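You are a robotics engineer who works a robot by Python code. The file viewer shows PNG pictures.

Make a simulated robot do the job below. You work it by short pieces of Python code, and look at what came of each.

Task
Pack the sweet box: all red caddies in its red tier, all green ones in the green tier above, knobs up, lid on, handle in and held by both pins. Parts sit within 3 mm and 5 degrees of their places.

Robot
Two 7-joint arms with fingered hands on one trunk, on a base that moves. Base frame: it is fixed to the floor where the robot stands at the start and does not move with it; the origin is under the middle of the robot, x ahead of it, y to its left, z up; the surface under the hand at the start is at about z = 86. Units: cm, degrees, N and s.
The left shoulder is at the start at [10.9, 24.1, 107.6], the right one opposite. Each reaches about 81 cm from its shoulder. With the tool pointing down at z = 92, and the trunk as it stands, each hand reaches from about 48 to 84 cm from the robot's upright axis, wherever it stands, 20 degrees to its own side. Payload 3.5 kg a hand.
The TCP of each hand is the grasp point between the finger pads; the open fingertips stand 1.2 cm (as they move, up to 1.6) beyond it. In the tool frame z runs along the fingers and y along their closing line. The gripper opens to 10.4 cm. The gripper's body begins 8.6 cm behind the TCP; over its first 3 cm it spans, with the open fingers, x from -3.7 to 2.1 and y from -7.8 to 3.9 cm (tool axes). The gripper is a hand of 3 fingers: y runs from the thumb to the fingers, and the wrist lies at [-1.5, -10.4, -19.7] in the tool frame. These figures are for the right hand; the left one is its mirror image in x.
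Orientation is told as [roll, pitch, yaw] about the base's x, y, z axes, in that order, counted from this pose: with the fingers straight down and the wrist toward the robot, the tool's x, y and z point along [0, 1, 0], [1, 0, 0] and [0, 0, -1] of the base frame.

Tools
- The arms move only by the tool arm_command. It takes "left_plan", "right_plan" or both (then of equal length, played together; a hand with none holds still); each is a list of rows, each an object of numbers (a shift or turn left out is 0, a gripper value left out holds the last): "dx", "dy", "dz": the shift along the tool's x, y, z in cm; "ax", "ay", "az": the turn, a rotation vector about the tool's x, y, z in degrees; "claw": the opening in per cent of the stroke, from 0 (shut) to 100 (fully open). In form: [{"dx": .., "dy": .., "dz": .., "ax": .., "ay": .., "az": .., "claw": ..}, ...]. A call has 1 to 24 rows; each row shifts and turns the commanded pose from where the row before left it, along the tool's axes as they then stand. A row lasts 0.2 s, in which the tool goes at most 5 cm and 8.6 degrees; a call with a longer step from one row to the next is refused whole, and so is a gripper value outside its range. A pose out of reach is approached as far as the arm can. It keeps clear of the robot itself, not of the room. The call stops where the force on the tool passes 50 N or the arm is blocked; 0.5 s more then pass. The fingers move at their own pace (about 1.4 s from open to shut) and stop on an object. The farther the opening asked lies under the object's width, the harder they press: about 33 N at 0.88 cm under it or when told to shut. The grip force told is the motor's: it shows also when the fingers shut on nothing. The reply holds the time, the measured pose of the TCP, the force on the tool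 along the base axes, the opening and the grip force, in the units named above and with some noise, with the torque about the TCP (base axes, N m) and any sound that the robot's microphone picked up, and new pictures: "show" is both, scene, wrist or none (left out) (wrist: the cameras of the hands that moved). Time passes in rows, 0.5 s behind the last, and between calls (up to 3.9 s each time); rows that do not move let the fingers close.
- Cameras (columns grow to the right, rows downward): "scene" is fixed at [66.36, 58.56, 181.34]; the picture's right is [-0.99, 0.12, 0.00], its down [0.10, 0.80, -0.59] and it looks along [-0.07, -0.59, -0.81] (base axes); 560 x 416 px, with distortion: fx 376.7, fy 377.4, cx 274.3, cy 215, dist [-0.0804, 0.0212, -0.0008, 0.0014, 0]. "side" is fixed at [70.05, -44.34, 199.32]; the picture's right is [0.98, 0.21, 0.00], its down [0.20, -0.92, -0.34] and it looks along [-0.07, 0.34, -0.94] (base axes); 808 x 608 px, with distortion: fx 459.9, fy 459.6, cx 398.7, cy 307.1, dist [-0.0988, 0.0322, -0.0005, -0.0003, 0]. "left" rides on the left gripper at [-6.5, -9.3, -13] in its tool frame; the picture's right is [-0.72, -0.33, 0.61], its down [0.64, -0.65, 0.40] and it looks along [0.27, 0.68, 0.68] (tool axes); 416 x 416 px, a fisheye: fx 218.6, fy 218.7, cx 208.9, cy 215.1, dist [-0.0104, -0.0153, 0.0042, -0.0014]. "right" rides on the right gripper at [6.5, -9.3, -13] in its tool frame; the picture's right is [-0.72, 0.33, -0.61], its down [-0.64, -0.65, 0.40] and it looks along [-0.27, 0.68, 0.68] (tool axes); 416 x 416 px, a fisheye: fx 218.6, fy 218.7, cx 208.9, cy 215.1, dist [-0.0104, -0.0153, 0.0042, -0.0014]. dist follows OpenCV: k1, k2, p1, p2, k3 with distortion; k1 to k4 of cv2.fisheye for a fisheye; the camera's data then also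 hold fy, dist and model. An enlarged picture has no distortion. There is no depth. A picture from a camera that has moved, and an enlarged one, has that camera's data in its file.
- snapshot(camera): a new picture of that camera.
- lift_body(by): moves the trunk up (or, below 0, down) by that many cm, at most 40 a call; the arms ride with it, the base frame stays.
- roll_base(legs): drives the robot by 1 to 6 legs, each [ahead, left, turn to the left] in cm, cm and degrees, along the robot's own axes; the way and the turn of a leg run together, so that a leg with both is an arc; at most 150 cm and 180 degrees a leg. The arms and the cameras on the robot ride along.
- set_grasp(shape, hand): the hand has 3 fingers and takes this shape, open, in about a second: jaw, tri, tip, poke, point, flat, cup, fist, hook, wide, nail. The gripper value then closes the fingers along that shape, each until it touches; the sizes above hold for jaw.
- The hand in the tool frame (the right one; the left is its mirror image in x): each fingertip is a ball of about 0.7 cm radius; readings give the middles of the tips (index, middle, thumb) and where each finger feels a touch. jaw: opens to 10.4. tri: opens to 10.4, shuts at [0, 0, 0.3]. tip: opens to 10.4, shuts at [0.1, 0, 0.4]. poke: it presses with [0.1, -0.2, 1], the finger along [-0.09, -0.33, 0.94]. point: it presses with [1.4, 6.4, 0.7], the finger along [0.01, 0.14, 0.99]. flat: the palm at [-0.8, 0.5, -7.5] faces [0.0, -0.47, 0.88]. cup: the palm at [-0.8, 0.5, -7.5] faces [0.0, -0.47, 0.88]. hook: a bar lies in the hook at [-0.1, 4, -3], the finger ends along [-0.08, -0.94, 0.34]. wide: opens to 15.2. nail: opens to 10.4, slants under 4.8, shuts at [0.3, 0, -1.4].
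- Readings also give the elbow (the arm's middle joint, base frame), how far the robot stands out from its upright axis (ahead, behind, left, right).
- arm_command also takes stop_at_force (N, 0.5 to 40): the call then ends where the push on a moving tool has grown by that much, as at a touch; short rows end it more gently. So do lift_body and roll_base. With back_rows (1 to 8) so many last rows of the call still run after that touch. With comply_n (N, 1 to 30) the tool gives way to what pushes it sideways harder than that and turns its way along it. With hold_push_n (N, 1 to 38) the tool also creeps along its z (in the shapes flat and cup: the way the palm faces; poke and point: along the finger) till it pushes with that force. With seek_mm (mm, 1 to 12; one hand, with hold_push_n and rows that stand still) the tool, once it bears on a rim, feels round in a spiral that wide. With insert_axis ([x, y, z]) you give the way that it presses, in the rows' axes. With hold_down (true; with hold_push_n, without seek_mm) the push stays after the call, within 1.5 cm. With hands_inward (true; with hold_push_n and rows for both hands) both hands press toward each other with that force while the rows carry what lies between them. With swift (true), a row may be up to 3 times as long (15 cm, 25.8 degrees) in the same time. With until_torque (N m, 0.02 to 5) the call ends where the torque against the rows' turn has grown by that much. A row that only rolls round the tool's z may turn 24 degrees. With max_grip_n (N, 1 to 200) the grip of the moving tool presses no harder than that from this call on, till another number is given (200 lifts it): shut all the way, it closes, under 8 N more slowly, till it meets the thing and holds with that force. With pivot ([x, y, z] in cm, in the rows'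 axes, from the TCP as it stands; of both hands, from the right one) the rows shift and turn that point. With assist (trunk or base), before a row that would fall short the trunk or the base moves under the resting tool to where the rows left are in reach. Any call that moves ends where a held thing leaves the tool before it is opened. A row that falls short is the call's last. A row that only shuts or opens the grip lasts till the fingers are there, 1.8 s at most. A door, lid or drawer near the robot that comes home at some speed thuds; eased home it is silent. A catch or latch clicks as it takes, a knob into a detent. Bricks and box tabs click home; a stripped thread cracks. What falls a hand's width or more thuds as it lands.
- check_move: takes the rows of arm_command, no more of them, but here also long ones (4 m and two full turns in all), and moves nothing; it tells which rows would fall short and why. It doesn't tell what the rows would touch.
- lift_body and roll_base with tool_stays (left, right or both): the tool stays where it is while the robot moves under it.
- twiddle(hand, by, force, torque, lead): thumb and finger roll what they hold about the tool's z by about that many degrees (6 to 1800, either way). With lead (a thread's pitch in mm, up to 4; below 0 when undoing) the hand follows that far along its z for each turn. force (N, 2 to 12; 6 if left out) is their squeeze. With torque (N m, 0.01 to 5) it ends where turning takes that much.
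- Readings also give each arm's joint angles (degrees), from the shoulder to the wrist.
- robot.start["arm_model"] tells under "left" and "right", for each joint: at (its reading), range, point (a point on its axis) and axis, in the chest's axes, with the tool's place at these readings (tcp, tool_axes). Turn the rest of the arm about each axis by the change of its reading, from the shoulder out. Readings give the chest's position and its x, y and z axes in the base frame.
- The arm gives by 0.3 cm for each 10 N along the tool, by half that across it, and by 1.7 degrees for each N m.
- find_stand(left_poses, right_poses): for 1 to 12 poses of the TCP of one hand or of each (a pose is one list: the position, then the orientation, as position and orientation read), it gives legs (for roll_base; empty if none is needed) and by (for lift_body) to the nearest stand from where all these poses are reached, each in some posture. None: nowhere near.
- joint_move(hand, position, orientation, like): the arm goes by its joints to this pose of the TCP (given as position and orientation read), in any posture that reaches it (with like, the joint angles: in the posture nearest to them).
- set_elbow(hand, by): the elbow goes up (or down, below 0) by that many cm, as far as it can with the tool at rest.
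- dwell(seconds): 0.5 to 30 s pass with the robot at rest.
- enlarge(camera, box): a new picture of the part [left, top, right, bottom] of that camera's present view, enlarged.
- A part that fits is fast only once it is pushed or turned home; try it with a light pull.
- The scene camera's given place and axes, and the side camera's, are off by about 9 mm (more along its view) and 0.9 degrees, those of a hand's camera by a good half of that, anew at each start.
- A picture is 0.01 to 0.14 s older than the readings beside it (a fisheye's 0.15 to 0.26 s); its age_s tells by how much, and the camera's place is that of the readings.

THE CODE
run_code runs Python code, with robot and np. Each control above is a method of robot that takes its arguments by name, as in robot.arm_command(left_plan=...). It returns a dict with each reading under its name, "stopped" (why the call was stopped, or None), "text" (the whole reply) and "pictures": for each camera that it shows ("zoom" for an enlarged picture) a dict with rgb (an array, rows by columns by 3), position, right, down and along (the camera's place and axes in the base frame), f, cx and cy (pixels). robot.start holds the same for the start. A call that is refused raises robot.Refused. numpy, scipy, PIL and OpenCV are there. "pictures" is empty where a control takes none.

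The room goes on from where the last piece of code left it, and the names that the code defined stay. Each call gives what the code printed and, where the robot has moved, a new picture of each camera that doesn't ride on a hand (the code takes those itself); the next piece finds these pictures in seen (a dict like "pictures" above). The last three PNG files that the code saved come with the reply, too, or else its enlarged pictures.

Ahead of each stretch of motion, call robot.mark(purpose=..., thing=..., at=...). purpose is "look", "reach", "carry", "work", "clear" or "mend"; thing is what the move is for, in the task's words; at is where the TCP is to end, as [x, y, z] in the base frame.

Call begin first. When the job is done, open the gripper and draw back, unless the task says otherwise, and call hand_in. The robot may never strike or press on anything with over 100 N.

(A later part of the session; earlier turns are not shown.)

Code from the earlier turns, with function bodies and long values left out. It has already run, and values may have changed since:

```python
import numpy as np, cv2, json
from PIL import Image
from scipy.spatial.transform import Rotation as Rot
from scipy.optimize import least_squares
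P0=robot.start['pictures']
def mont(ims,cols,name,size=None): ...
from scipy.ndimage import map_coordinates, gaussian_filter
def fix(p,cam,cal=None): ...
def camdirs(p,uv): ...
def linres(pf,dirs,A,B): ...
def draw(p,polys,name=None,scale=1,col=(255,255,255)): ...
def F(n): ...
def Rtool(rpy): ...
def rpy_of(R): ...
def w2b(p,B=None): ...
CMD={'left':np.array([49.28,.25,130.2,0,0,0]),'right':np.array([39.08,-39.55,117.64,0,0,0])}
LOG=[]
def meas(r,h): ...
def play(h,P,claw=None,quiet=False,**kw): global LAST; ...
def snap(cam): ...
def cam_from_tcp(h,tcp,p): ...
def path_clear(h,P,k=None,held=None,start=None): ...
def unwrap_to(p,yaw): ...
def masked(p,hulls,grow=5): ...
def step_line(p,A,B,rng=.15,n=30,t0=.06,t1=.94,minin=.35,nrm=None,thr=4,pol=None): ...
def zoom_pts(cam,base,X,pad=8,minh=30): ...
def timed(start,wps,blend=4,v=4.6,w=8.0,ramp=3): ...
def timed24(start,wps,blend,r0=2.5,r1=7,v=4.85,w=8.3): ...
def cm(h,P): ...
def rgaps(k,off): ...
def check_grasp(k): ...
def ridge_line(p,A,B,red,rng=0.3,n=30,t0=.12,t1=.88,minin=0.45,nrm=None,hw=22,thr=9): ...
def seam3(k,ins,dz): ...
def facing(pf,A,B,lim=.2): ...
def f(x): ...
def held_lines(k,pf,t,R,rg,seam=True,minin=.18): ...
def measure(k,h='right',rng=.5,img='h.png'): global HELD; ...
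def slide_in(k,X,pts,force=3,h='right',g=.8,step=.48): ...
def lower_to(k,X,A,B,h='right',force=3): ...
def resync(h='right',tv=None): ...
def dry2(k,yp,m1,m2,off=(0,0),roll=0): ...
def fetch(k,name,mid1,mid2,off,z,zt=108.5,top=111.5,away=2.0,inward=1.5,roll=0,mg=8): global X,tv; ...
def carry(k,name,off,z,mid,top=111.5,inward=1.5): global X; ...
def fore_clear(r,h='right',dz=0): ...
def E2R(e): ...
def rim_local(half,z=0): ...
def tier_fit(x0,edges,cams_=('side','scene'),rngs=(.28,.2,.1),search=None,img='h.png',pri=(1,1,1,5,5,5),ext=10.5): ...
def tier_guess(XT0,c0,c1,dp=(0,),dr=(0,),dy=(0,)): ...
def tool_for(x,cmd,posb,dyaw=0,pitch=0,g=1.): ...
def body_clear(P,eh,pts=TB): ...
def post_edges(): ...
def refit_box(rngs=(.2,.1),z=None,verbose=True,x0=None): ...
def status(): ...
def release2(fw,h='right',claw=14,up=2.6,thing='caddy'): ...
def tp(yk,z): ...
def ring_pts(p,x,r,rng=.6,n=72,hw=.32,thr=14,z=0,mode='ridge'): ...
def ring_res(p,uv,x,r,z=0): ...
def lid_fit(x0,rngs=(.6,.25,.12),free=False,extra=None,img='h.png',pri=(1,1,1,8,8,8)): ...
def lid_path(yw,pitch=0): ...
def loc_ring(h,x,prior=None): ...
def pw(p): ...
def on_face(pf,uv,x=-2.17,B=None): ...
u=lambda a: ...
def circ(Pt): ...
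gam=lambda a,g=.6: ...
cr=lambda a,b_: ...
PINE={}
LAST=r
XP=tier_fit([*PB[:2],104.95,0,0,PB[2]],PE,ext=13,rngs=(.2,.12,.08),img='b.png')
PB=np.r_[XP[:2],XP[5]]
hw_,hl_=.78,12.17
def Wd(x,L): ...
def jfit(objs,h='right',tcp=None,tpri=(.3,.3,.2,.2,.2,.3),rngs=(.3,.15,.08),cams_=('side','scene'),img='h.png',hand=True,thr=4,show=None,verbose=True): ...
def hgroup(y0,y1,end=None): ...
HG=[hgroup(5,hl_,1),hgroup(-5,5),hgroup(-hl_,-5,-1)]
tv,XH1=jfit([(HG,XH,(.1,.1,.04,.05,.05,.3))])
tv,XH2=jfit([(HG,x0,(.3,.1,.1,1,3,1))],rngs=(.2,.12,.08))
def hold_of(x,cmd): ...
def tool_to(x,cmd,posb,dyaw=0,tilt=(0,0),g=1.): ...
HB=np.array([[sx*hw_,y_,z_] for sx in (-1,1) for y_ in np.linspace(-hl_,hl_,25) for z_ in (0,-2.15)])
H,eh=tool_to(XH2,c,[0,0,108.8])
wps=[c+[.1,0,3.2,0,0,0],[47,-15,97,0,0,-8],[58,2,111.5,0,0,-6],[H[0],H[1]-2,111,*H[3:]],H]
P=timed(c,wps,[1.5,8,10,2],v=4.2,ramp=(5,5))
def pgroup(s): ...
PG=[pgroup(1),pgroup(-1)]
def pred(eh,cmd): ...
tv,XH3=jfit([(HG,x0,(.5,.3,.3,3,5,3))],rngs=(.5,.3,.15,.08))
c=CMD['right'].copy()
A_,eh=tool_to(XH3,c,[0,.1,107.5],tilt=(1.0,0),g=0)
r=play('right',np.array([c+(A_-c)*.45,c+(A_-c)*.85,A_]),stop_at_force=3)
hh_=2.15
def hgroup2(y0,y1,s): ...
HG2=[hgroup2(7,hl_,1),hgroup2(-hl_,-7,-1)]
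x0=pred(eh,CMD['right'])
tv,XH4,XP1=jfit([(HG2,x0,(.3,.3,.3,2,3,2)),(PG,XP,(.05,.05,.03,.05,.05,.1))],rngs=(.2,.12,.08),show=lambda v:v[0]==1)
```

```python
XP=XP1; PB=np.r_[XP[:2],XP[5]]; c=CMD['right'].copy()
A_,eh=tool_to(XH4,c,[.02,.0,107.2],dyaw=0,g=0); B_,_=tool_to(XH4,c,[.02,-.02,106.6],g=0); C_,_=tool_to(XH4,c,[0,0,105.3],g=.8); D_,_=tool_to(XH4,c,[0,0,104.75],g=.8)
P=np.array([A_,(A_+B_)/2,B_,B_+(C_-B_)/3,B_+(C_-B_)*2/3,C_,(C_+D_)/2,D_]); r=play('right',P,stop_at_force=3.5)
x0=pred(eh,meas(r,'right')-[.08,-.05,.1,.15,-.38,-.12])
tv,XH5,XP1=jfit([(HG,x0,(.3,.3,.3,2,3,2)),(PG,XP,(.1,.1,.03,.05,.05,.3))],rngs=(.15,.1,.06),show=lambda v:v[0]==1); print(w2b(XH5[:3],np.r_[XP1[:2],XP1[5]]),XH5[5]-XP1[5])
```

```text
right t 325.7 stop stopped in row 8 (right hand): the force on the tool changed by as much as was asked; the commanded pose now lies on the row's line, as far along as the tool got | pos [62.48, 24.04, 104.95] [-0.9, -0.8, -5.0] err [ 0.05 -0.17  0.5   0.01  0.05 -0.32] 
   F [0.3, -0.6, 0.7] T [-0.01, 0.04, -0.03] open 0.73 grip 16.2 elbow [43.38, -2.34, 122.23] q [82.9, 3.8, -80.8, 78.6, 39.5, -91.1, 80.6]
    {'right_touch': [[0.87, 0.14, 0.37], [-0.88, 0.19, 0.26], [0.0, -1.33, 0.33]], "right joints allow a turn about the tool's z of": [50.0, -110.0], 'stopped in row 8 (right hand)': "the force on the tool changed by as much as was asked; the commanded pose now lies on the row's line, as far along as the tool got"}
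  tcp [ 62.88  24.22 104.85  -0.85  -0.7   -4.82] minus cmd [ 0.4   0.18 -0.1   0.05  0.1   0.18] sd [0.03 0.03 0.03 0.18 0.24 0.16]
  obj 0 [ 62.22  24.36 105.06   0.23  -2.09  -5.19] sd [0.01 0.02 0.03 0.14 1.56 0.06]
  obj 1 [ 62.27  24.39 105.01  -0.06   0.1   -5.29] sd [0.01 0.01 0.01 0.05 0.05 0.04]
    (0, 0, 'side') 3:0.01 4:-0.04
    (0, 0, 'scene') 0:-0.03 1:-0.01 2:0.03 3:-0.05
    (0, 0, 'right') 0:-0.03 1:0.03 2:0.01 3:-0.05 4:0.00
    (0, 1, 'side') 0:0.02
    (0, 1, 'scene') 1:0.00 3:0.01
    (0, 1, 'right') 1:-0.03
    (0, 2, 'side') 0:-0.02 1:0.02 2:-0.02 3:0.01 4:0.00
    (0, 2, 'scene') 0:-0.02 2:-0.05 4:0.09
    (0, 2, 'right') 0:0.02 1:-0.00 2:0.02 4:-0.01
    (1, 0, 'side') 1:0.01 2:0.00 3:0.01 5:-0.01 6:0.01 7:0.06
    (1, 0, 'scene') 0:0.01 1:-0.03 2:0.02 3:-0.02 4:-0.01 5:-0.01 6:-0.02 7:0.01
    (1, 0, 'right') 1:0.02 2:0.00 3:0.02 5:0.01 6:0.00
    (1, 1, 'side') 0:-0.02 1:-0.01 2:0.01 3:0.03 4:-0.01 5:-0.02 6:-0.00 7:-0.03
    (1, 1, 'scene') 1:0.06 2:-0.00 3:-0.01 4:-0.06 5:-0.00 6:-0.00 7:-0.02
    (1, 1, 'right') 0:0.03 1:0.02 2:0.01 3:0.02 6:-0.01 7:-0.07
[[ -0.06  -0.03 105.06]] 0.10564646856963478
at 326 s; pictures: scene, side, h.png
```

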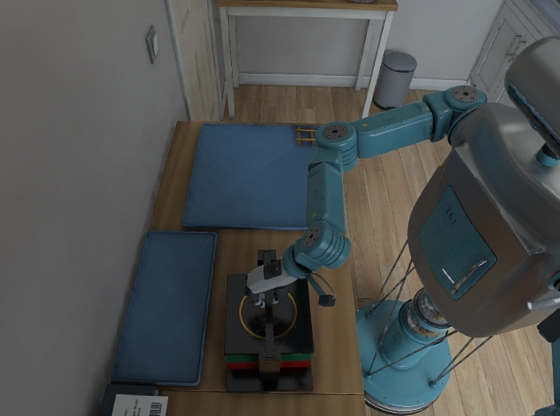

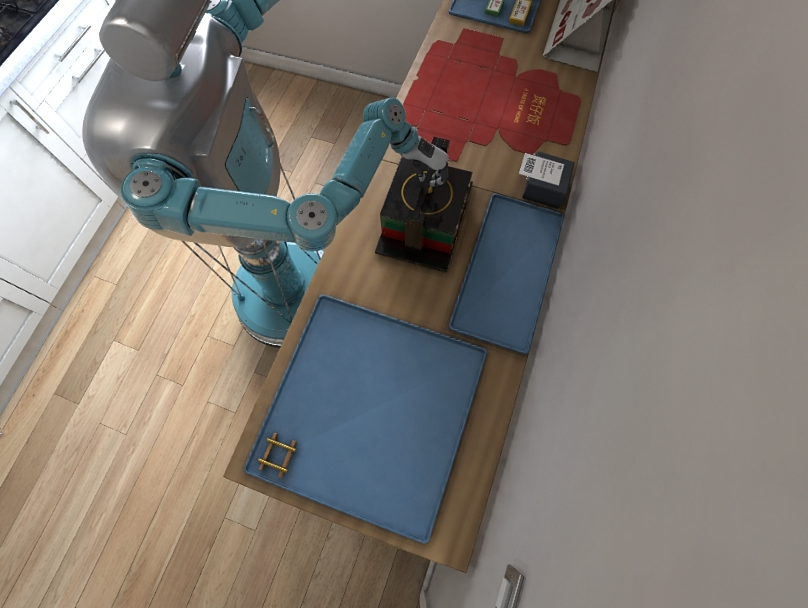

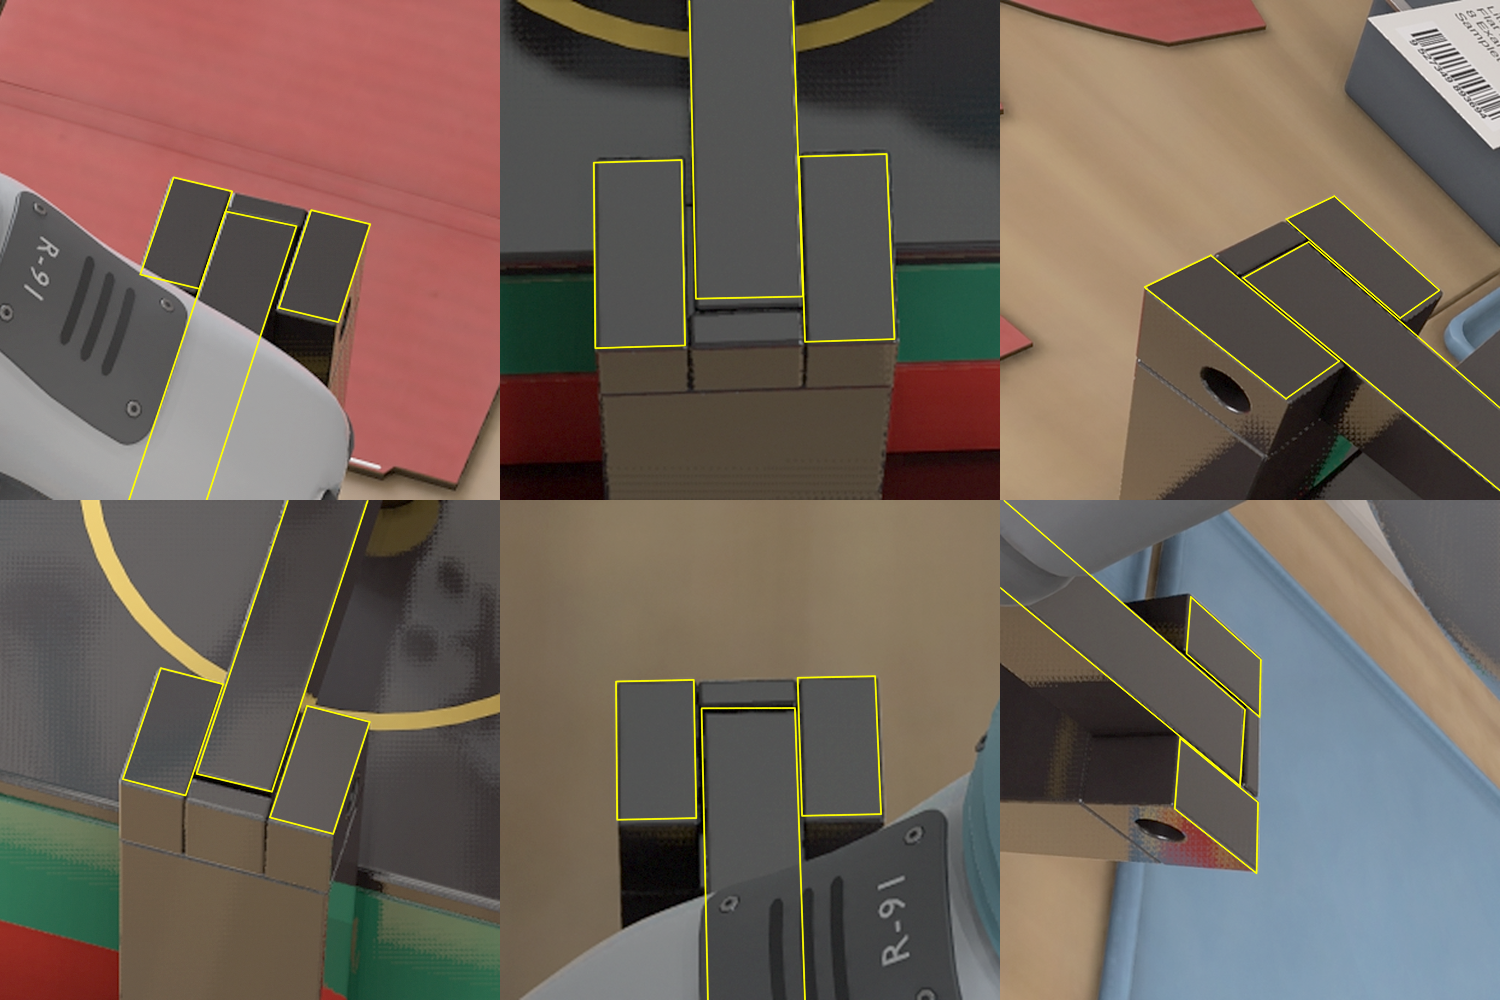

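```python
XP=XP1; PB=np.r_[XP[:2],XP[5]]
CMD['right']=LOG[-1][1].copy(); CMD['right'][2]=104.8
PIN={n:np.r_[(PINE[n+'r']+PINE[n+'f'])/2,np.degrees(np.arctan2(*(PINE[n+'f']-PINE[n+'r'])[1::-1]))] for n in 'AB'}; print(PIN)
c=CMD['right']
def pin_tool(cen,yaw,pitch,xoff=-.45):
    R=Rtool([0,pitch,yaw+90]); return np.r_[np.array(cen)-R@[xoff,0,.35],0,pitch,yaw+90]
for pit in (0,10,15,20):
  for n,sy_ in (('A',1),('B',-1)):
    g=pin_tool(PIN[n][:3],PIN[n][3],pit); q=pin_tool(pw([-6.5,sy_*11.17,103.87])[0],PB[2],0); q2=pin_tool(pw([-8,sy_*11.17-1.5,103.87])[0],PB[2],0)
    S=np.array([c+[0,0,5,0,0,0],[56,0,108,0,pit*.3,30],[47,-30,100,0,pit*.8,70],g+[0,0,5,0,0,0],g,g+[0,0,5,0,0,0],[47,-25,100,0,pit*.6,83],[51,0,108,0,0,84],q+[-2,0,4,0,0,0],q,q2,q+[3.2,0,0,0,0,0]])
    print(pit,n,cm('right',S).replace('; with assist the robot looks for a place from which the rows are in reach',''))
```

```text
{'A': array([ 40.19, -43.87,  87.92,  -7.48]), 'B': array([ 39.49, -48.83,  87.93,  -7.82])}
0 A every row is in reach
0 B right hand would fall short: row 4, 5, 6 (row 4: the arm is stretched; short by 3.4 cm and 2.0 degrees; another posture of the arm reaches the last pose)
10 A every row is in reach
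10 B right hand would fall short: row 5 (row 5: the arm is stretched; short by 1.4 cm and 0.0 degrees; another posture of the arm reaches the last pose)
15 A every row is in reach
15 B every row is in reach
20 A every row is in reach
20 B every row is in reach
at 326 s; pictures: scene, side
```

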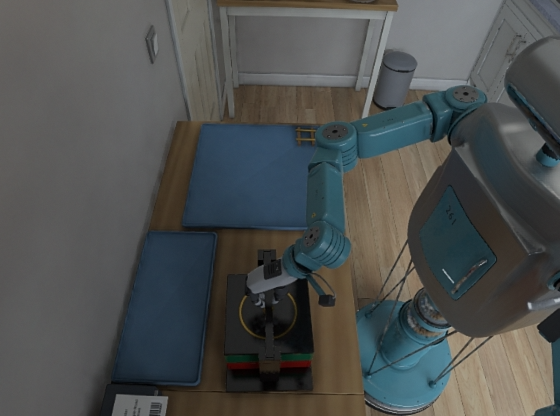

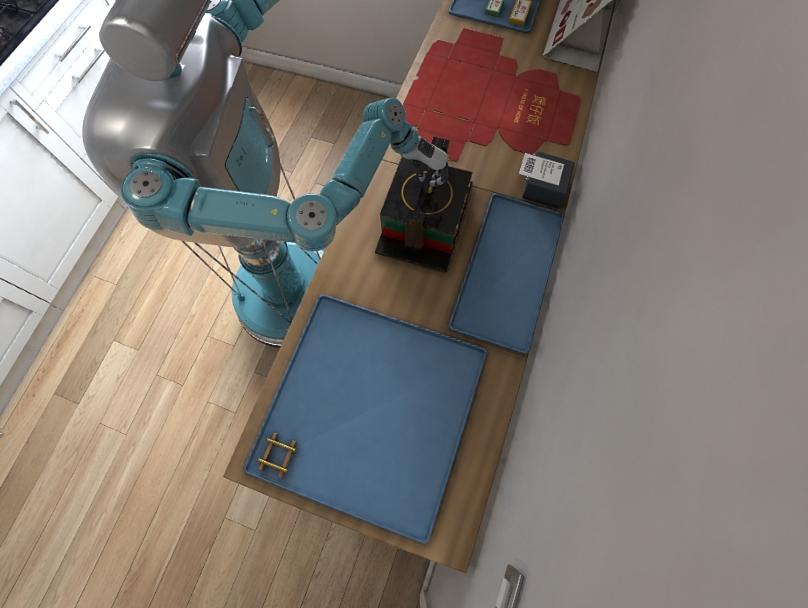

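```python
PR={'r':.44,'L':3.83}
def pdir(x): return E2R([0,x[4],x[3]])[:,0]
def chroma(p):
    im=gaussian_filter(p['rgb'].astype(float),(.6,.6,0)); ch=(np.minimum(im[...,0],im[...,1])-im[...,2])/(im.sum(2)+25); q=dict(p); q['rgb']=np.repeat((np.clip(ch,.08,.24)*600)[...,None],3,2); return q
def sil(pf,x,r,a,b,s):
    d=pdir(x); v=x[:3]-pf['position']; v=v-(v@d)*d; D=np.linalg.norm(v); v/=D; n=np.cross(d,v)*s; k_=r/D; o=r*(n*np.sqrt(1-k_*k_)-v*k_); return x[:3]+a*d+o,x[:3]+b*d+o,n
def pin_obs(pf,x,rg,segs,mask=None,ends=True):
    pc=chroma(pf); out=[]
    if mask is not None: pc=masked(pc,mask)
    for a,b_ in segs:
        for s in (-1,1):
            A,B,n=sil(pf,x,PR['r'],a,b_,s); l=step_line(pc,A,B,rg,n=16,minin=.5,nrm=n,thr=25,pol=(-1,-1,-1))
            if l is not None: out.append(('s',a,b_,s,camdirs(pf,l)))
    for s in ((-1,1) if ends else ()):
        A,B,n=pend(pf,x,s); l=step_line(pc,A,B,max(rg,.15),n=9,t0=0,t1=1,minin=.55,nrm=n,thr=25,pol=(-1,-1,-1))
        if l is not None: out.append(('e',0,0,s,camdirs(pf,l)))
    return out
def pend(pf,x,s,L=None):
    d=pdir(x)*s; E_=x[:3]+(L or PR['L'])*d; v=E_-pf['position']; v/=np.linalg.norm(v); t=np.cross(d,v); t/=np.linalg.norm(t); n=np.cross(v,t); n*=np.sign(n@d)
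    w=n-(n@d)*d; nw=np.linalg.norm(w); w=w/nw if nw>1e-6 else w*0
    c1=E_+w*(PR['r']-.1); c2=E_-d*.1+w*PR['r']; C=c1 if c1@n>c2@n else c2
    return C-t*.09,C+t*.09,n
def pin_res(pf,x,o,r=None,L=None):
    if o[0]=='s': A,B,_=sil(pf,x,r or PR['r'],o[1],o[2],o[3]); return linres(pf,o[4],A,B)
    A,B,_=pend(pf,x,o[3],L); return linres(pf,o[4],A,B).mean(keepdims=True)
def pin_draw(pf,x): return [np.array(sil(pf,x,PR['r'],-PR['L'],PR['L'],s)[:2]) for s in (-1,1)]+[np.array(pend(pf,x,s)[:2]) for s in (-1,1)]
def pin_fit(x0,segs,tcp=None,pri=(.3,.3,.3,3,3),rngs=(.25,.12,.08),free=False,img='h.png',hand=True,tpri=(.2,.2,.15,.2,.2,.3),h='right',extra=None):
    x0=np.array(x0,float); pts=np.array([x0[:3]+s*4.3*pdir(x0) for s in (-1,1)]); views=[(c_,fix(zoom_pts(c_,P0[c_],pts,pad=5,minh=24),c_)) for c_ in ('side','scene')]
    if hand:
        z=zoom_pts(h,snap(h),pts,pad=12)
        if z is not None: views.append((h,z))
    tcp=meas(LAST,h)+[.3,0,0,0,0,0] if tcp is None else tcp
    y0=np.r_[x0,tcp,PR['r'],PR['L']]; y=y0.copy(); pr=np.r_[pri,tpri,[.2,.2] if free else [.001,.001]]
    cam=lambda v,y:cam_from_tcp(h,y[5:11],v[1]) if v[0]==h else v[1]
    for rg in rngs:
        ob=[(v,o) for v in views for o in pin_obs(cam(v,y),y[:5],rg,segs)]
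        res=lambda y:[pin_res(cam(v,y),y[:5],o,y[11],y[12]) for v,o in ob]
        s=least_squares(lambda y:np.concatenate([r_/(.02 if o[0]=='s' else .04) for r_,(v,o) in zip(res(y),ob)]+[(y-y0)/pr]),y,loss='cauchy'); y=s.x
    sd=np.sqrt(np.diag(np.linalg.inv(s.jac.T@s.jac)))
    print('  pin',y[:5],'sd',sd[:5],'r,L',y[11:],'| tcp-cmd',y[5:11]-CMD[h]); rs=res(y)
    for v in views: print('   ',v[0],' '.join('%s%.0f%+d:%.2f'%(o[0],o[1],o[3],r_.mean()) for (v_,o),r_ in zip(ob,rs) if v_ is v))
    ims=[]
    for v in views:
        pf=dict(cam(v,y)); pf['rgb']=gam(pf['rgb'],.7); im=draw(pf,pin_draw(pf,y[:5])+(extra or []),scale=620/pf['rgb'].shape[0],col=(0,255,255)); ims.append(im[:620,(im.shape[1]-620)//2:][:,:620])
    mont(ims,3,img)
    if free: PR.update(r=y[11],L=y[12])
    return y[:5],y[5:11]
RS=[(-1.9,0),(0,1.9),(-3.7,-3.05),(3.05,3.7)]
XA,_=pin_fit(np.r_[PIN['A'],0],RS,hand=False,free=True,img='a.png')
XB,_=pin_fit(np.r_[PIN['B'],0],RS,hand=False,free=True,img='b.png')
```

```text
pin [ 40.19 -43.84  87.94  -8.07  -0.13] sd [0.05 0.01 0.13 0.19 2.2 ] r,L [0.36 3.71] | tcp-cmd [ 0.35 -0.17  0.15  0.01  0.05 -0.32]
    side s-2-1:0.00 s0-1:-0.00 s-4-1:-0.00 s3-1:0.01 s3+1:-0.01 e0-1:-0.00 e0+1:-0.02
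    scene s3-1:-0.00 s3+1:0.00 e0+1:0.01
  pin [ 39.48 -48.8   87.97  -8.01  -0.07] sd [0.02 0.01 0.01 0.18 0.26] r,L [0.34 3.73] | tcp-cmd [ 0.35 -0.17  0.15  0.01  0.05 -0.32]
    side s-2-1:0.01 s-2+1:-0.02 s0-1:0.01 s0+1:-0.01 s-4-1:0.00 s-4+1:-0.00 s3-1:0.02 s3+1:-0.03 e0-1:-0.02 e0+1:-0.01
    scene s-2-1:-0.01 s-2+1:0.01 s0-1:-0.01 s0+1:0.01 s-4-1:-0.01 s-4+1:0.01 s3-1:-0.01 s3+1:0.01 e0-1:0.02 e0+1:0.01
at 326 s; pictures: a.png, b.png
```

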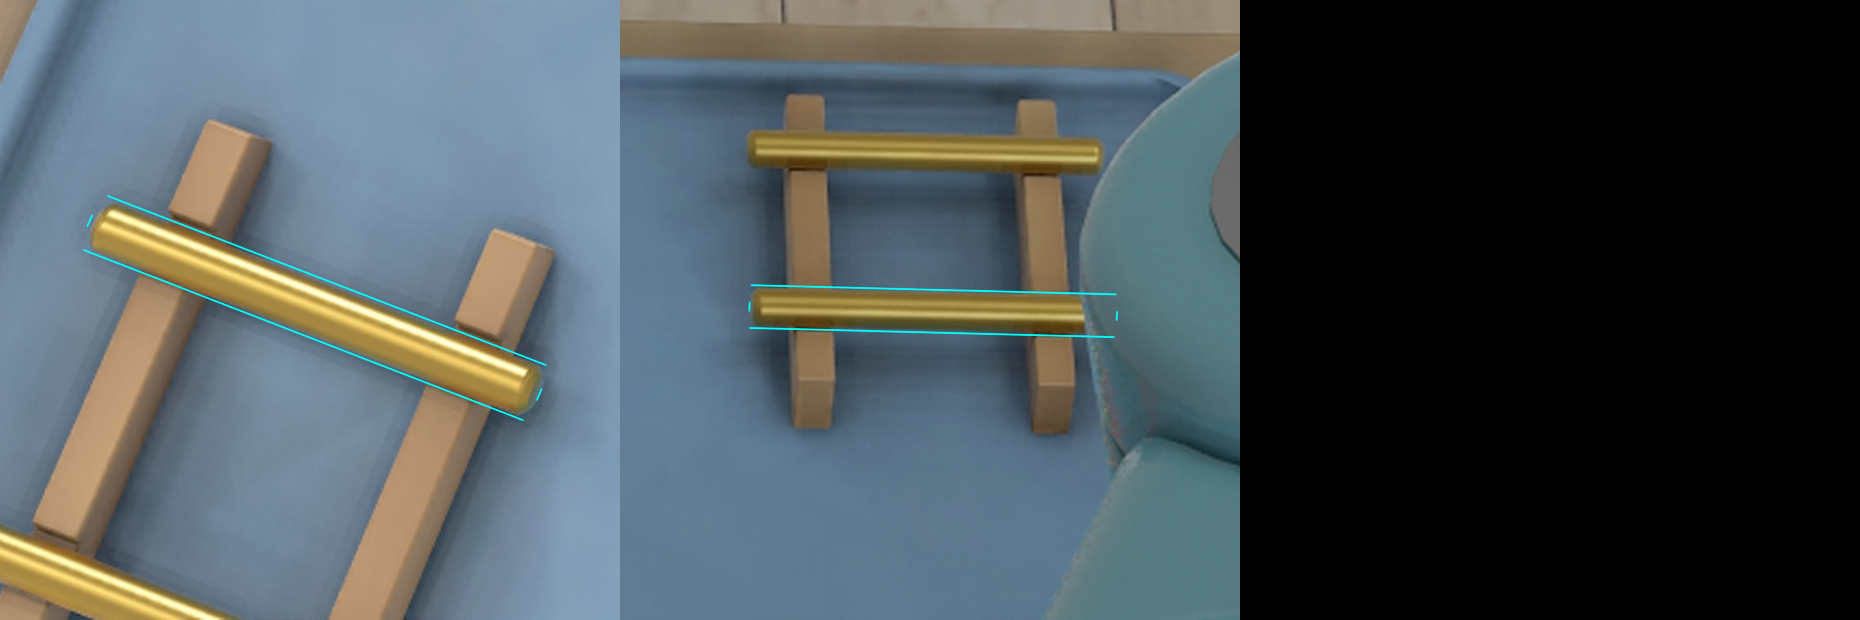

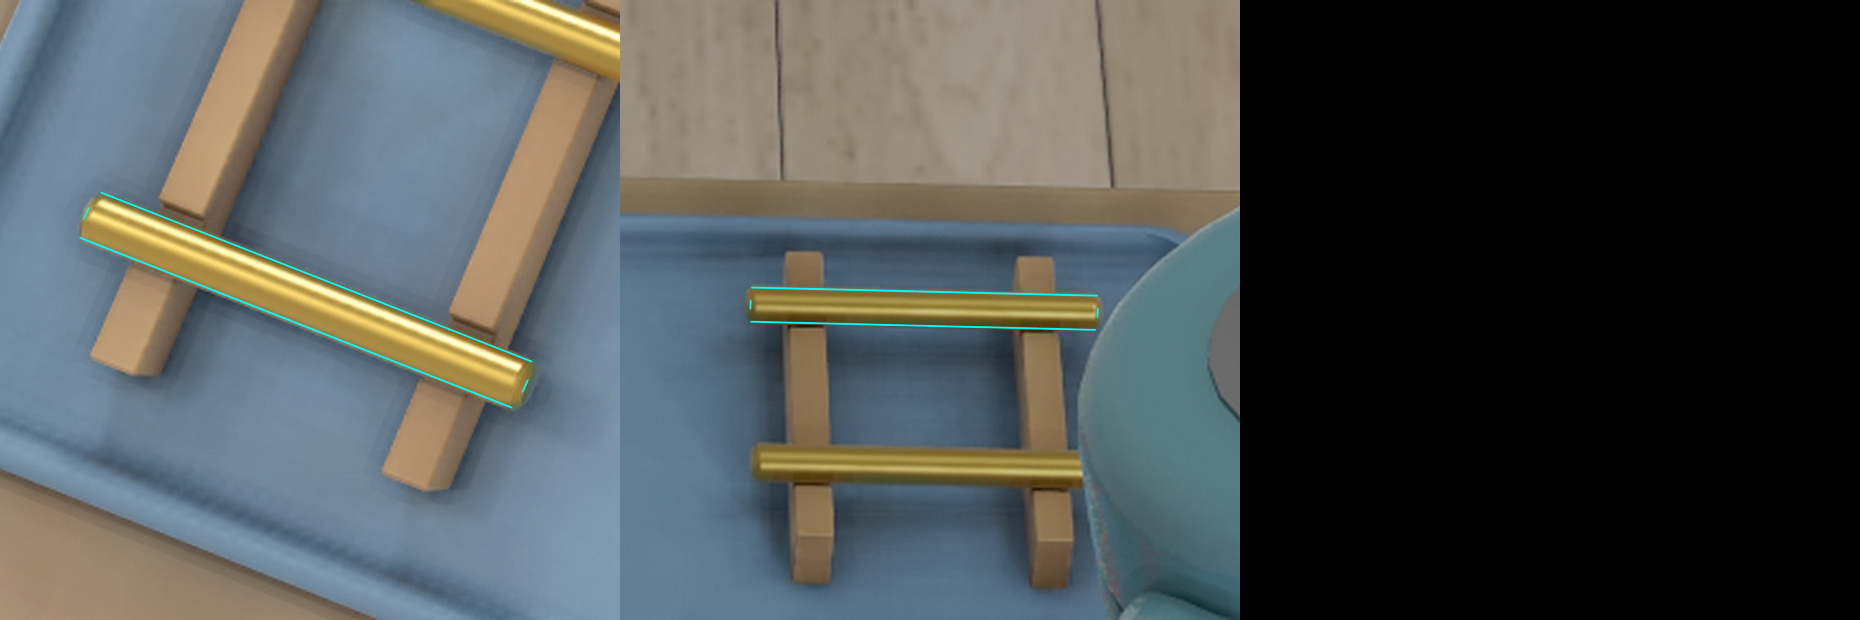

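```python
PR.update(r=.38,L=3.78); XA[2]=87.96; XA[4]=0; XB[4]=0
c=CMD['right'].copy(); robot.mark(purpose='clear',thing='handle',at=[float(c[0]-.3),float(c[1]),float(c[2]+2.6)])
f_=np.r_[-Rtool(c[3:])[:,1]*.35,0,0,0]; u_=np.array([0,0,2.6,0,0,0])
r=play('right',[c,c+f_*.6,c+f_+u_*.15,c+f_+u_*.55,c+f_+u_],claw=38)
c=CMD['right'].copy(); gA=pin_tool(XA[:3],XA[3],12,xoff=-.25); gA[:3]-=[.3,0,.05]
wps=[c+[-2,-2,4,0,0,4],[54,-3,108,0,4,32],[45,-32,100,0,10,72],gA+[0,0,7,0,0,0],gA+[0,0,2.6,0,0,0]]
P=timed24(c,wps,[2.5,12,10,3.5],r0=2.5,r1=5); ck=cm('right',np.r_[P,[gA]] if len(P)<24 else P); print(len(P),path_clear('right',P),ck)
if 'every row' in ck and len(P)<=24:
    robot.mark(purpose='reach',thing='first pin',at=[float(v) for v in gA[:3]])
    r=play('right',P,claw=[None]*5+[18]*(len(P)-5)); print(r['right_fingertips'],r['chest position'])
    x_,tv=pin_fit(XA,RS,pri=(.01,.01,.01,.05,.05),rngs=(.45,.2,.1),tpri=(.4,.4,.2,.2,.2,.3))
```

```text
right t 328.1 stop None | pos [62.22, 24.2, 107.35] [-0.9, -0.8, -5.1] err [ 0.13 -0.04 -0.04  0.01  0.05 -0.42] 
   F [0.0, -0.3, -0.7] T [0.0, 0.03, 0.01] open 3.87 grip 0.0 elbow [43.24, -2.55, 123.6] q [84.9, 3.9, -78.8, 79.9, 41.0, -94.0, 79.8]
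    {"right joints allow a turn about the tool's z of": [50.0, -110.0]}
20 (np.float64(5.77), None) every row is in reach
right t 332.5 stop None | pos [39.67, -43.87, 91.01] [-0.3, 12.0, 81.9] err [ 0.02 -0.14  0.16 -0.3   0.   -0.03] 
   F [-1.0, -0.5, -0.1] T [-0.02, 0.0, 0.0] open 1.8 grip 0.1 elbow [20.02, -35.83, 125.24] q [49.7, 86.7, -79.0, 57.4, 132.2, -71.8, -121.2]
    {"right joints allow a turn about the tool's z of": [100.0, -80.0]}
[[0.73, 1.56, 0.42], [-0.98, 1.74, 0.46], [-0.06, -1.64, 0.28]] [9.58, 17.66, 128.1]
  pin [ 40.18 -43.84  87.96  -8.06  -0.  ] sd [0.01 0.01 0.01 0.05 0.05] r,L [0.35 3.78] | tcp-cmd [ 0.31 -0.25  0.14 -0.29  0.   -0.09]
    side s-2-1:0.01 s-2+1:-0.00 s0-1:0.01 s0+1:-0.01 s3-1:0.02 s3+1:-0.02 e0+1:-0.07
    scene s0-1:-0.01 s0+1:0.02 s-4-1:-0.01 s-4+1:0.00 s3-1:-0.01 s3+1:0.01 e0-1:-0.01 e0+1:-0.05
    right s-2-1:0.00 s-2+1:0.00 s0+1:-0.00
at 333 s; pictures: scene, side, h.png
```

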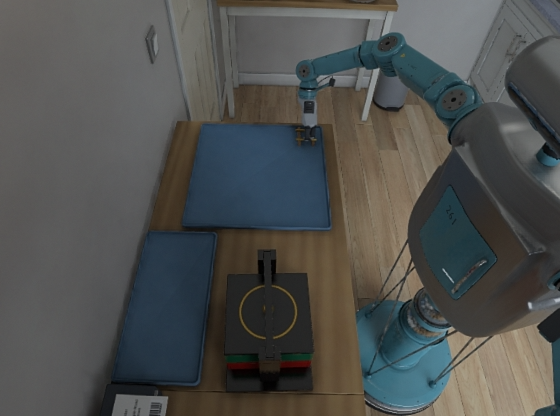

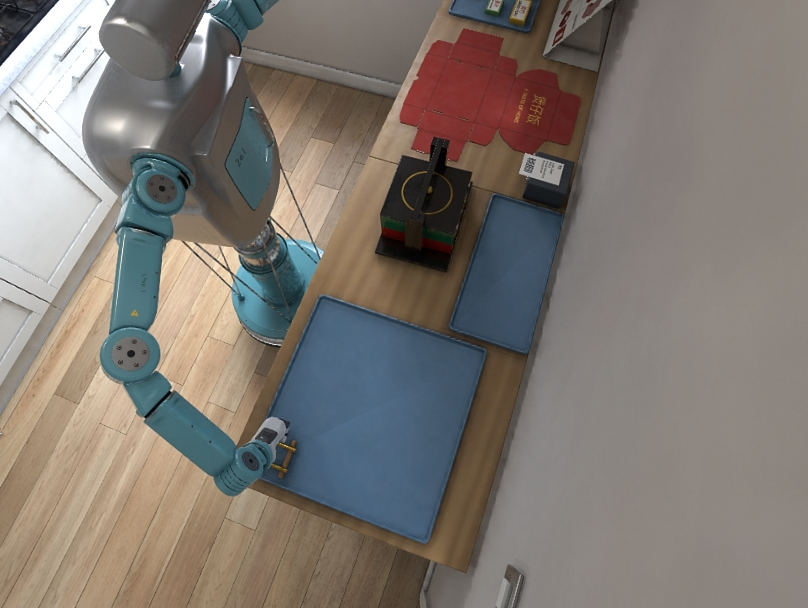

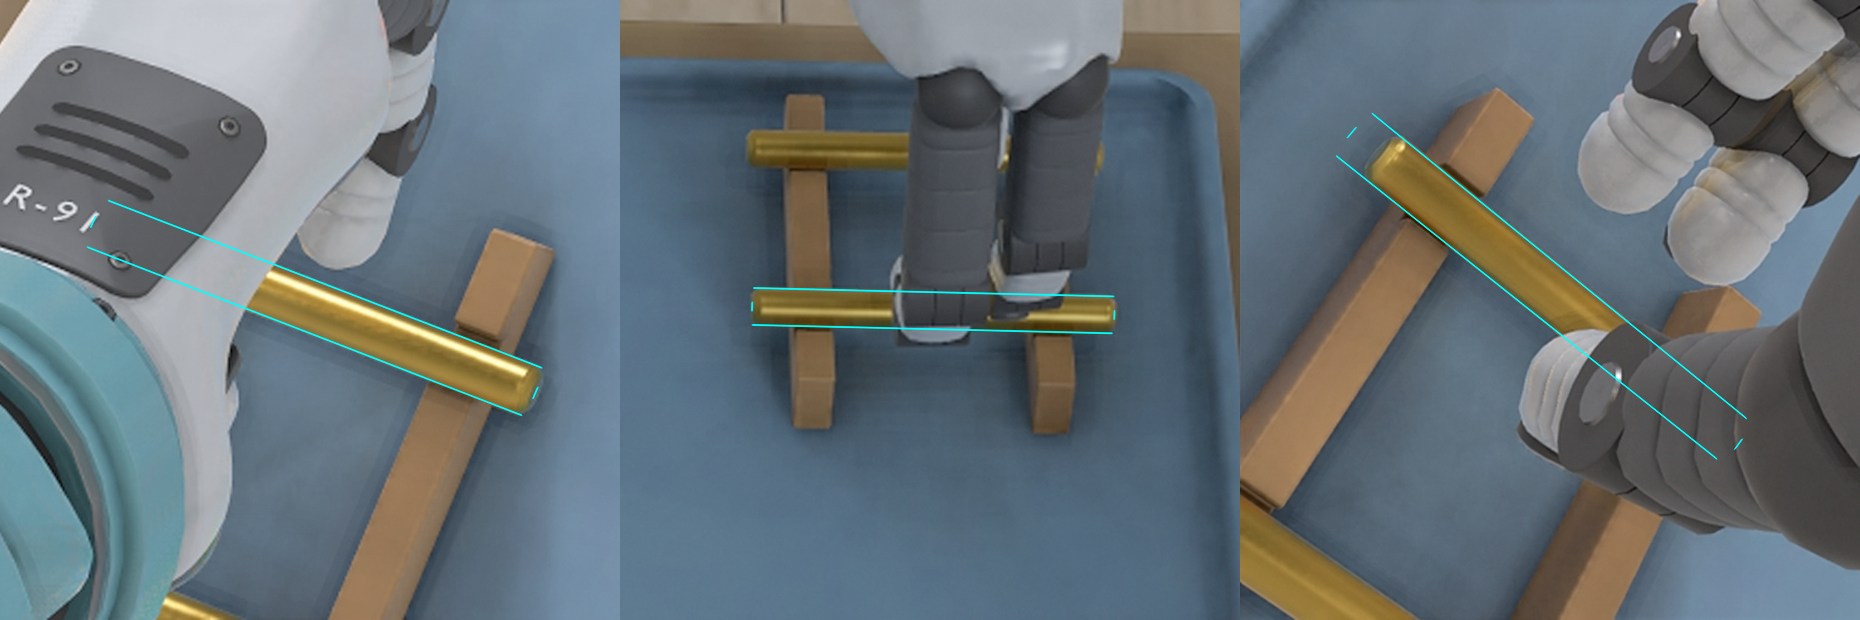

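```python
def loc_pins(pins,h='right',tcp=None):
    tcp=meas(LAST,h) if tcp is None else tcp; y=tcp.copy(); bs=snap(h)
    zs=[zoom_pts(h,bs,np.array([x[:3]+s*4.3*pdir(x) for s in (-1,1)]),pad=12) for x in pins]
    for rg in (.5,.25,.1):
        ob=[(x,z,o) for x,z in zip(pins,zs) for o in pin_obs(cam_from_tcp(h,y,z),x,rg,RS)]
        res=lambda y:[pin_res(cam_from_tcp(h,y,z),x,o,.38,3.78) for x,z,o in ob]
        s=least_squares(lambda y:np.concatenate([r_/.025 for r_ in res(y)]+[(y-tcp)/[.4,.4,.2,.2,.2,.3]]),y,loss='cauchy'); y=s.x
    print('  tcp',y,'minus cmd',y-CMD[h],'sd',np.sqrt(np.diag(np.linalg.inv(s.jac.T@s.jac))),'\n  ',' '.join('%s%.0f%+d:%.2f'%(o[0],o[1],o[3],r_.mean()) for (_,_,o),r_ in zip(ob,res(y))))
    ims=[draw(cam_from_tcp(h,y,z),pin_draw(cam_from_tcp(h,y,z),x),scale=1.5,col=(0,255,255)) for x,z in zip(pins,zs)]; mont(ims,2,'h.png'); return y
tv=loc_pins([XA,XB]); print('pin in tool',Rtool(tv[3:]).T@(XA[:3]-tv[:3]))
```

```text
tcp [ 39.41 -43.9   91.05  -0.37  12.06  81.98] minus cmd [-0.23 -0.16  0.19 -0.37  0.06  0.05] sd [0.03 0.02 0.07 0.23 0.23 0.22] 
   s-2-1:-0.06 s-2+1:0.01 s-4-1:-0.04 s-4+1:-0.01 e0-1:-0.00 s-2-1:-0.02 s-2+1:0.04 s0-1:-0.01 s0+1:0.03 s-4-1:-0.00 s-4+1:0.02 s3-1:-0.02 s3+1:0.06 e0-1:-0.01 e0+1:-0.04
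pin in tool [-0.74  0.8   2.99]
at 333 s; pictures: h.png
```

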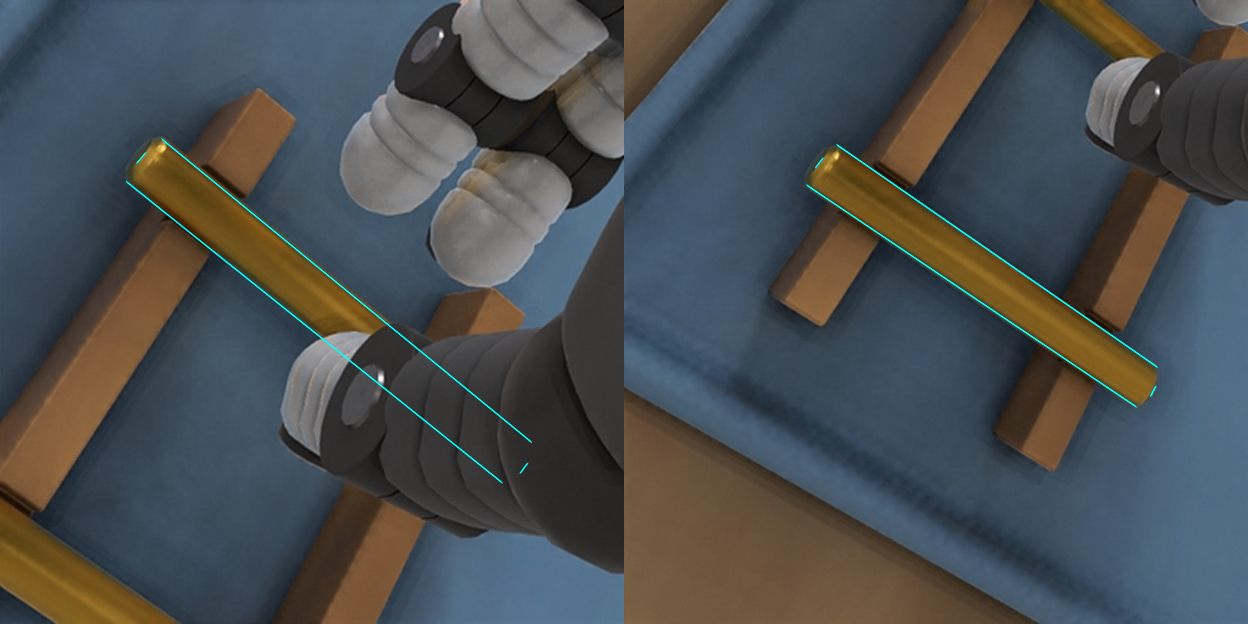

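```python
def pin_take(x,tv,xoff=-.25):
    c=CMD['right'].copy(); g=c.copy(); g[:3]+=x[:3]-Rtool(tv[3:])@[xoff,0,.3]-tv[:3]; g[3]-=tv[3]
    m=c+(g-c)*.8; m[2]=c[2]+(g[2]-c[2])*.4; m2=g.copy(); m2[2]=c[2]+(g[2]-c[2])*.85
    return play('right',[m,m2,g,g,g,g,g,g],claw=[None]*3+[0]*5,max_grip_n=12,stop_at_force=7)
r=pin_take(XA,tv); print(r['right_fingertips'])
tv=loc_pins([XB],tcp=CMD['right']+(tv-LOG[-2][1]))
x_,tv=pin_fit(XA,[(-3.7,-3.05),(-1.9,0),(0,1.9),(3.05,3.7)],tcp=tv,pri=(.1,.1,.1,2,2),tpri=(.03,.03,.05,.1,.1,.1)); print('pin in tool',Rtool(tv[3:]).T@(x_[:3]-tv[:3]))
```

```text
right t 336.1 stop None | pos [40.25, -43.69, 88.03] [0.1, 12.1, 82.0] err [ 0.07 -0.11 -0.03 -0.27  0.1   0.07] 
   F [-0.5, 0.1, -0.6] T [0.01, 0.0, -0.02] open 0.11 grip 12.3 elbow [21.65, -35.12, 122.99] q [47.7, 81.8, -79.3, 51.5, 133.2, -71.0, -123.6]
    {'left_mean force': [-0.08, -0.17, -0.26], 'right_mean force': [0.01, -0.11, 0.11], "right joints allow a turn about the tool's z of": [90.0, -80.0]}
[[0.85, 0.37, 0.24], [-0.84, 0.41, 0.21], [0.03, -0.16, 0.03]]
  tcp [ 39.9  -43.73  88.26   0.01  12.06  82.  ] minus cmd [-0.28 -0.15  0.2  -0.36  0.06  0.06] sd [0.04 0.02 0.08 0.2  0.2  0.23] 
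   s-2-1:-0.03 s-2+1:0.03 s0-1:-0.01 s0+1:0.01 s-4-1:-0.01 s-4+1:0.01 s3-1:-0.03 s3+1:0.04 e0-1:0.01 e0+1:0.01
  pin [ 40.19 -43.8   87.98  -8.76   0.33] sd [0.1  0.1  0.1  1.77 1.99] r,L [0.38 3.78] | tcp-cmd [-0.28 -0.15  0.19 -0.36  0.06  0.06]
    side 
    scene 
    right s-4+1:-0.04
pin in tool [-0.3   0.03  0.27]
at 336 s; pictures: scene, side, h.png
```

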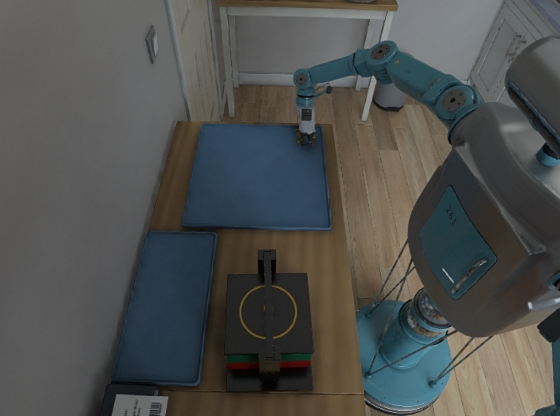

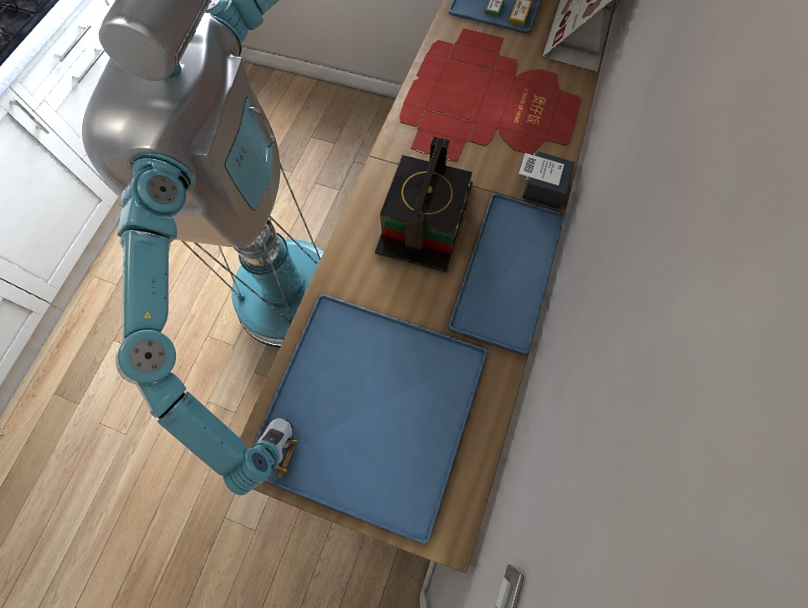

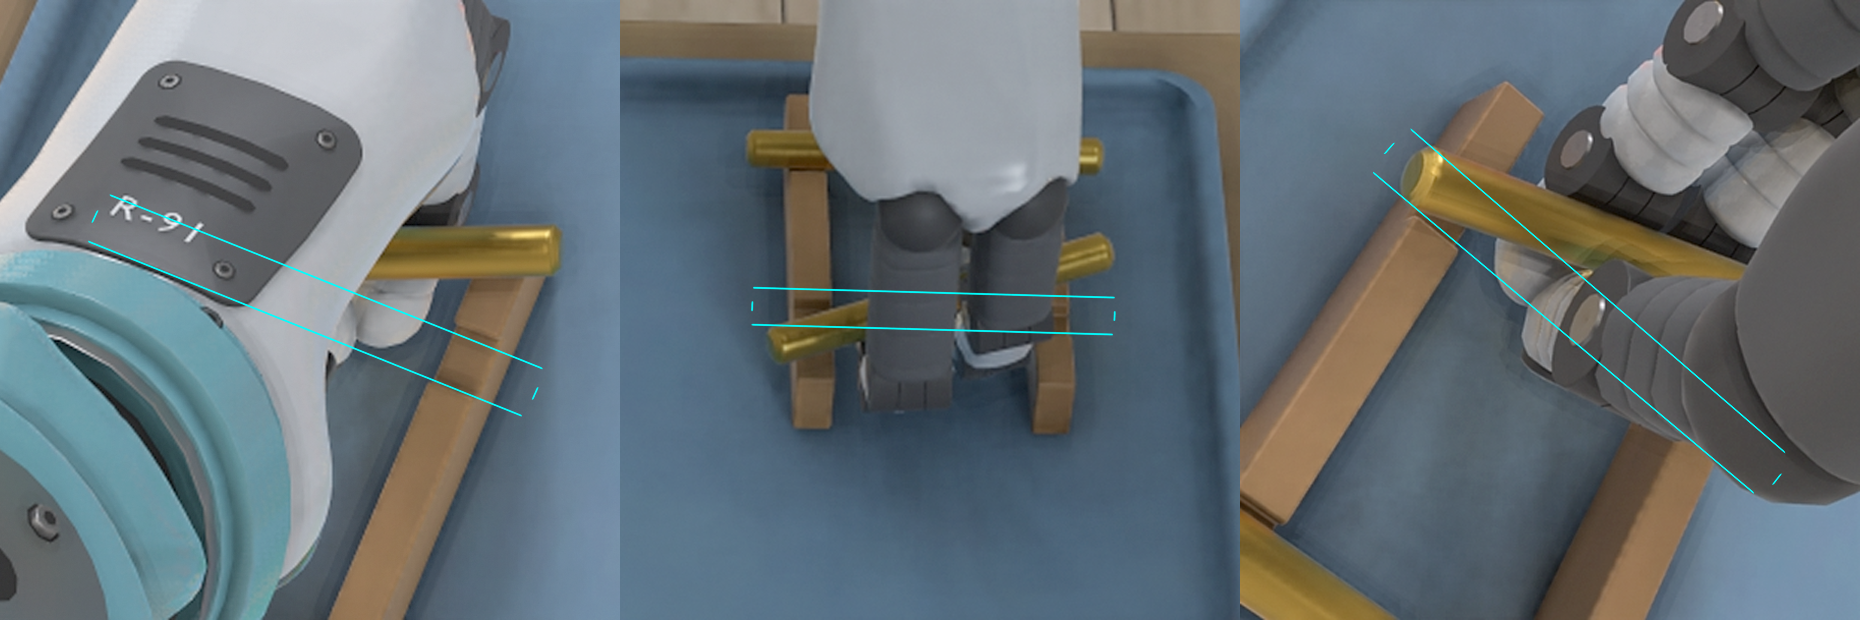

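```python
tvG=tv.copy()
ctr=np.array([[40.2,-43.5,89]])
zs_={c_:fix(zoom_pts(c_,P0[c_],ctr,pad=3,minh=26),c_) for c_ in ('side','scene')}
bs=snap('right'); zr=zoom_pts('right',bs,ctr+np.array([[-4.5,0,0],[4.5,0,0],[0,-3,0],[0,3,0]]),pad=10); zs_['right']=cam_from_tcp('right',tvG,zr)
print([z['rgb'].shape for z in zs_.values()])
Image.fromarray(gam(zs_['side']['rgb'],.7)).save('a.png'); Image.fromarray(gam(zs_['scene']['rgb'],.7)).resize((1120,zs_['scene']['rgb'].shape[0]*2),Image.BICUBIC).save('b.png'); Image.fromarray(gam(zr['rgb'],.7)).resize((832,832),Image.BICUBIC).save('c.png')
```

```text
[(609, 808, 3), (414, 560, 3), (416, 416, 3)]
at 336 s; pictures: a.png, b.png, c.png
```

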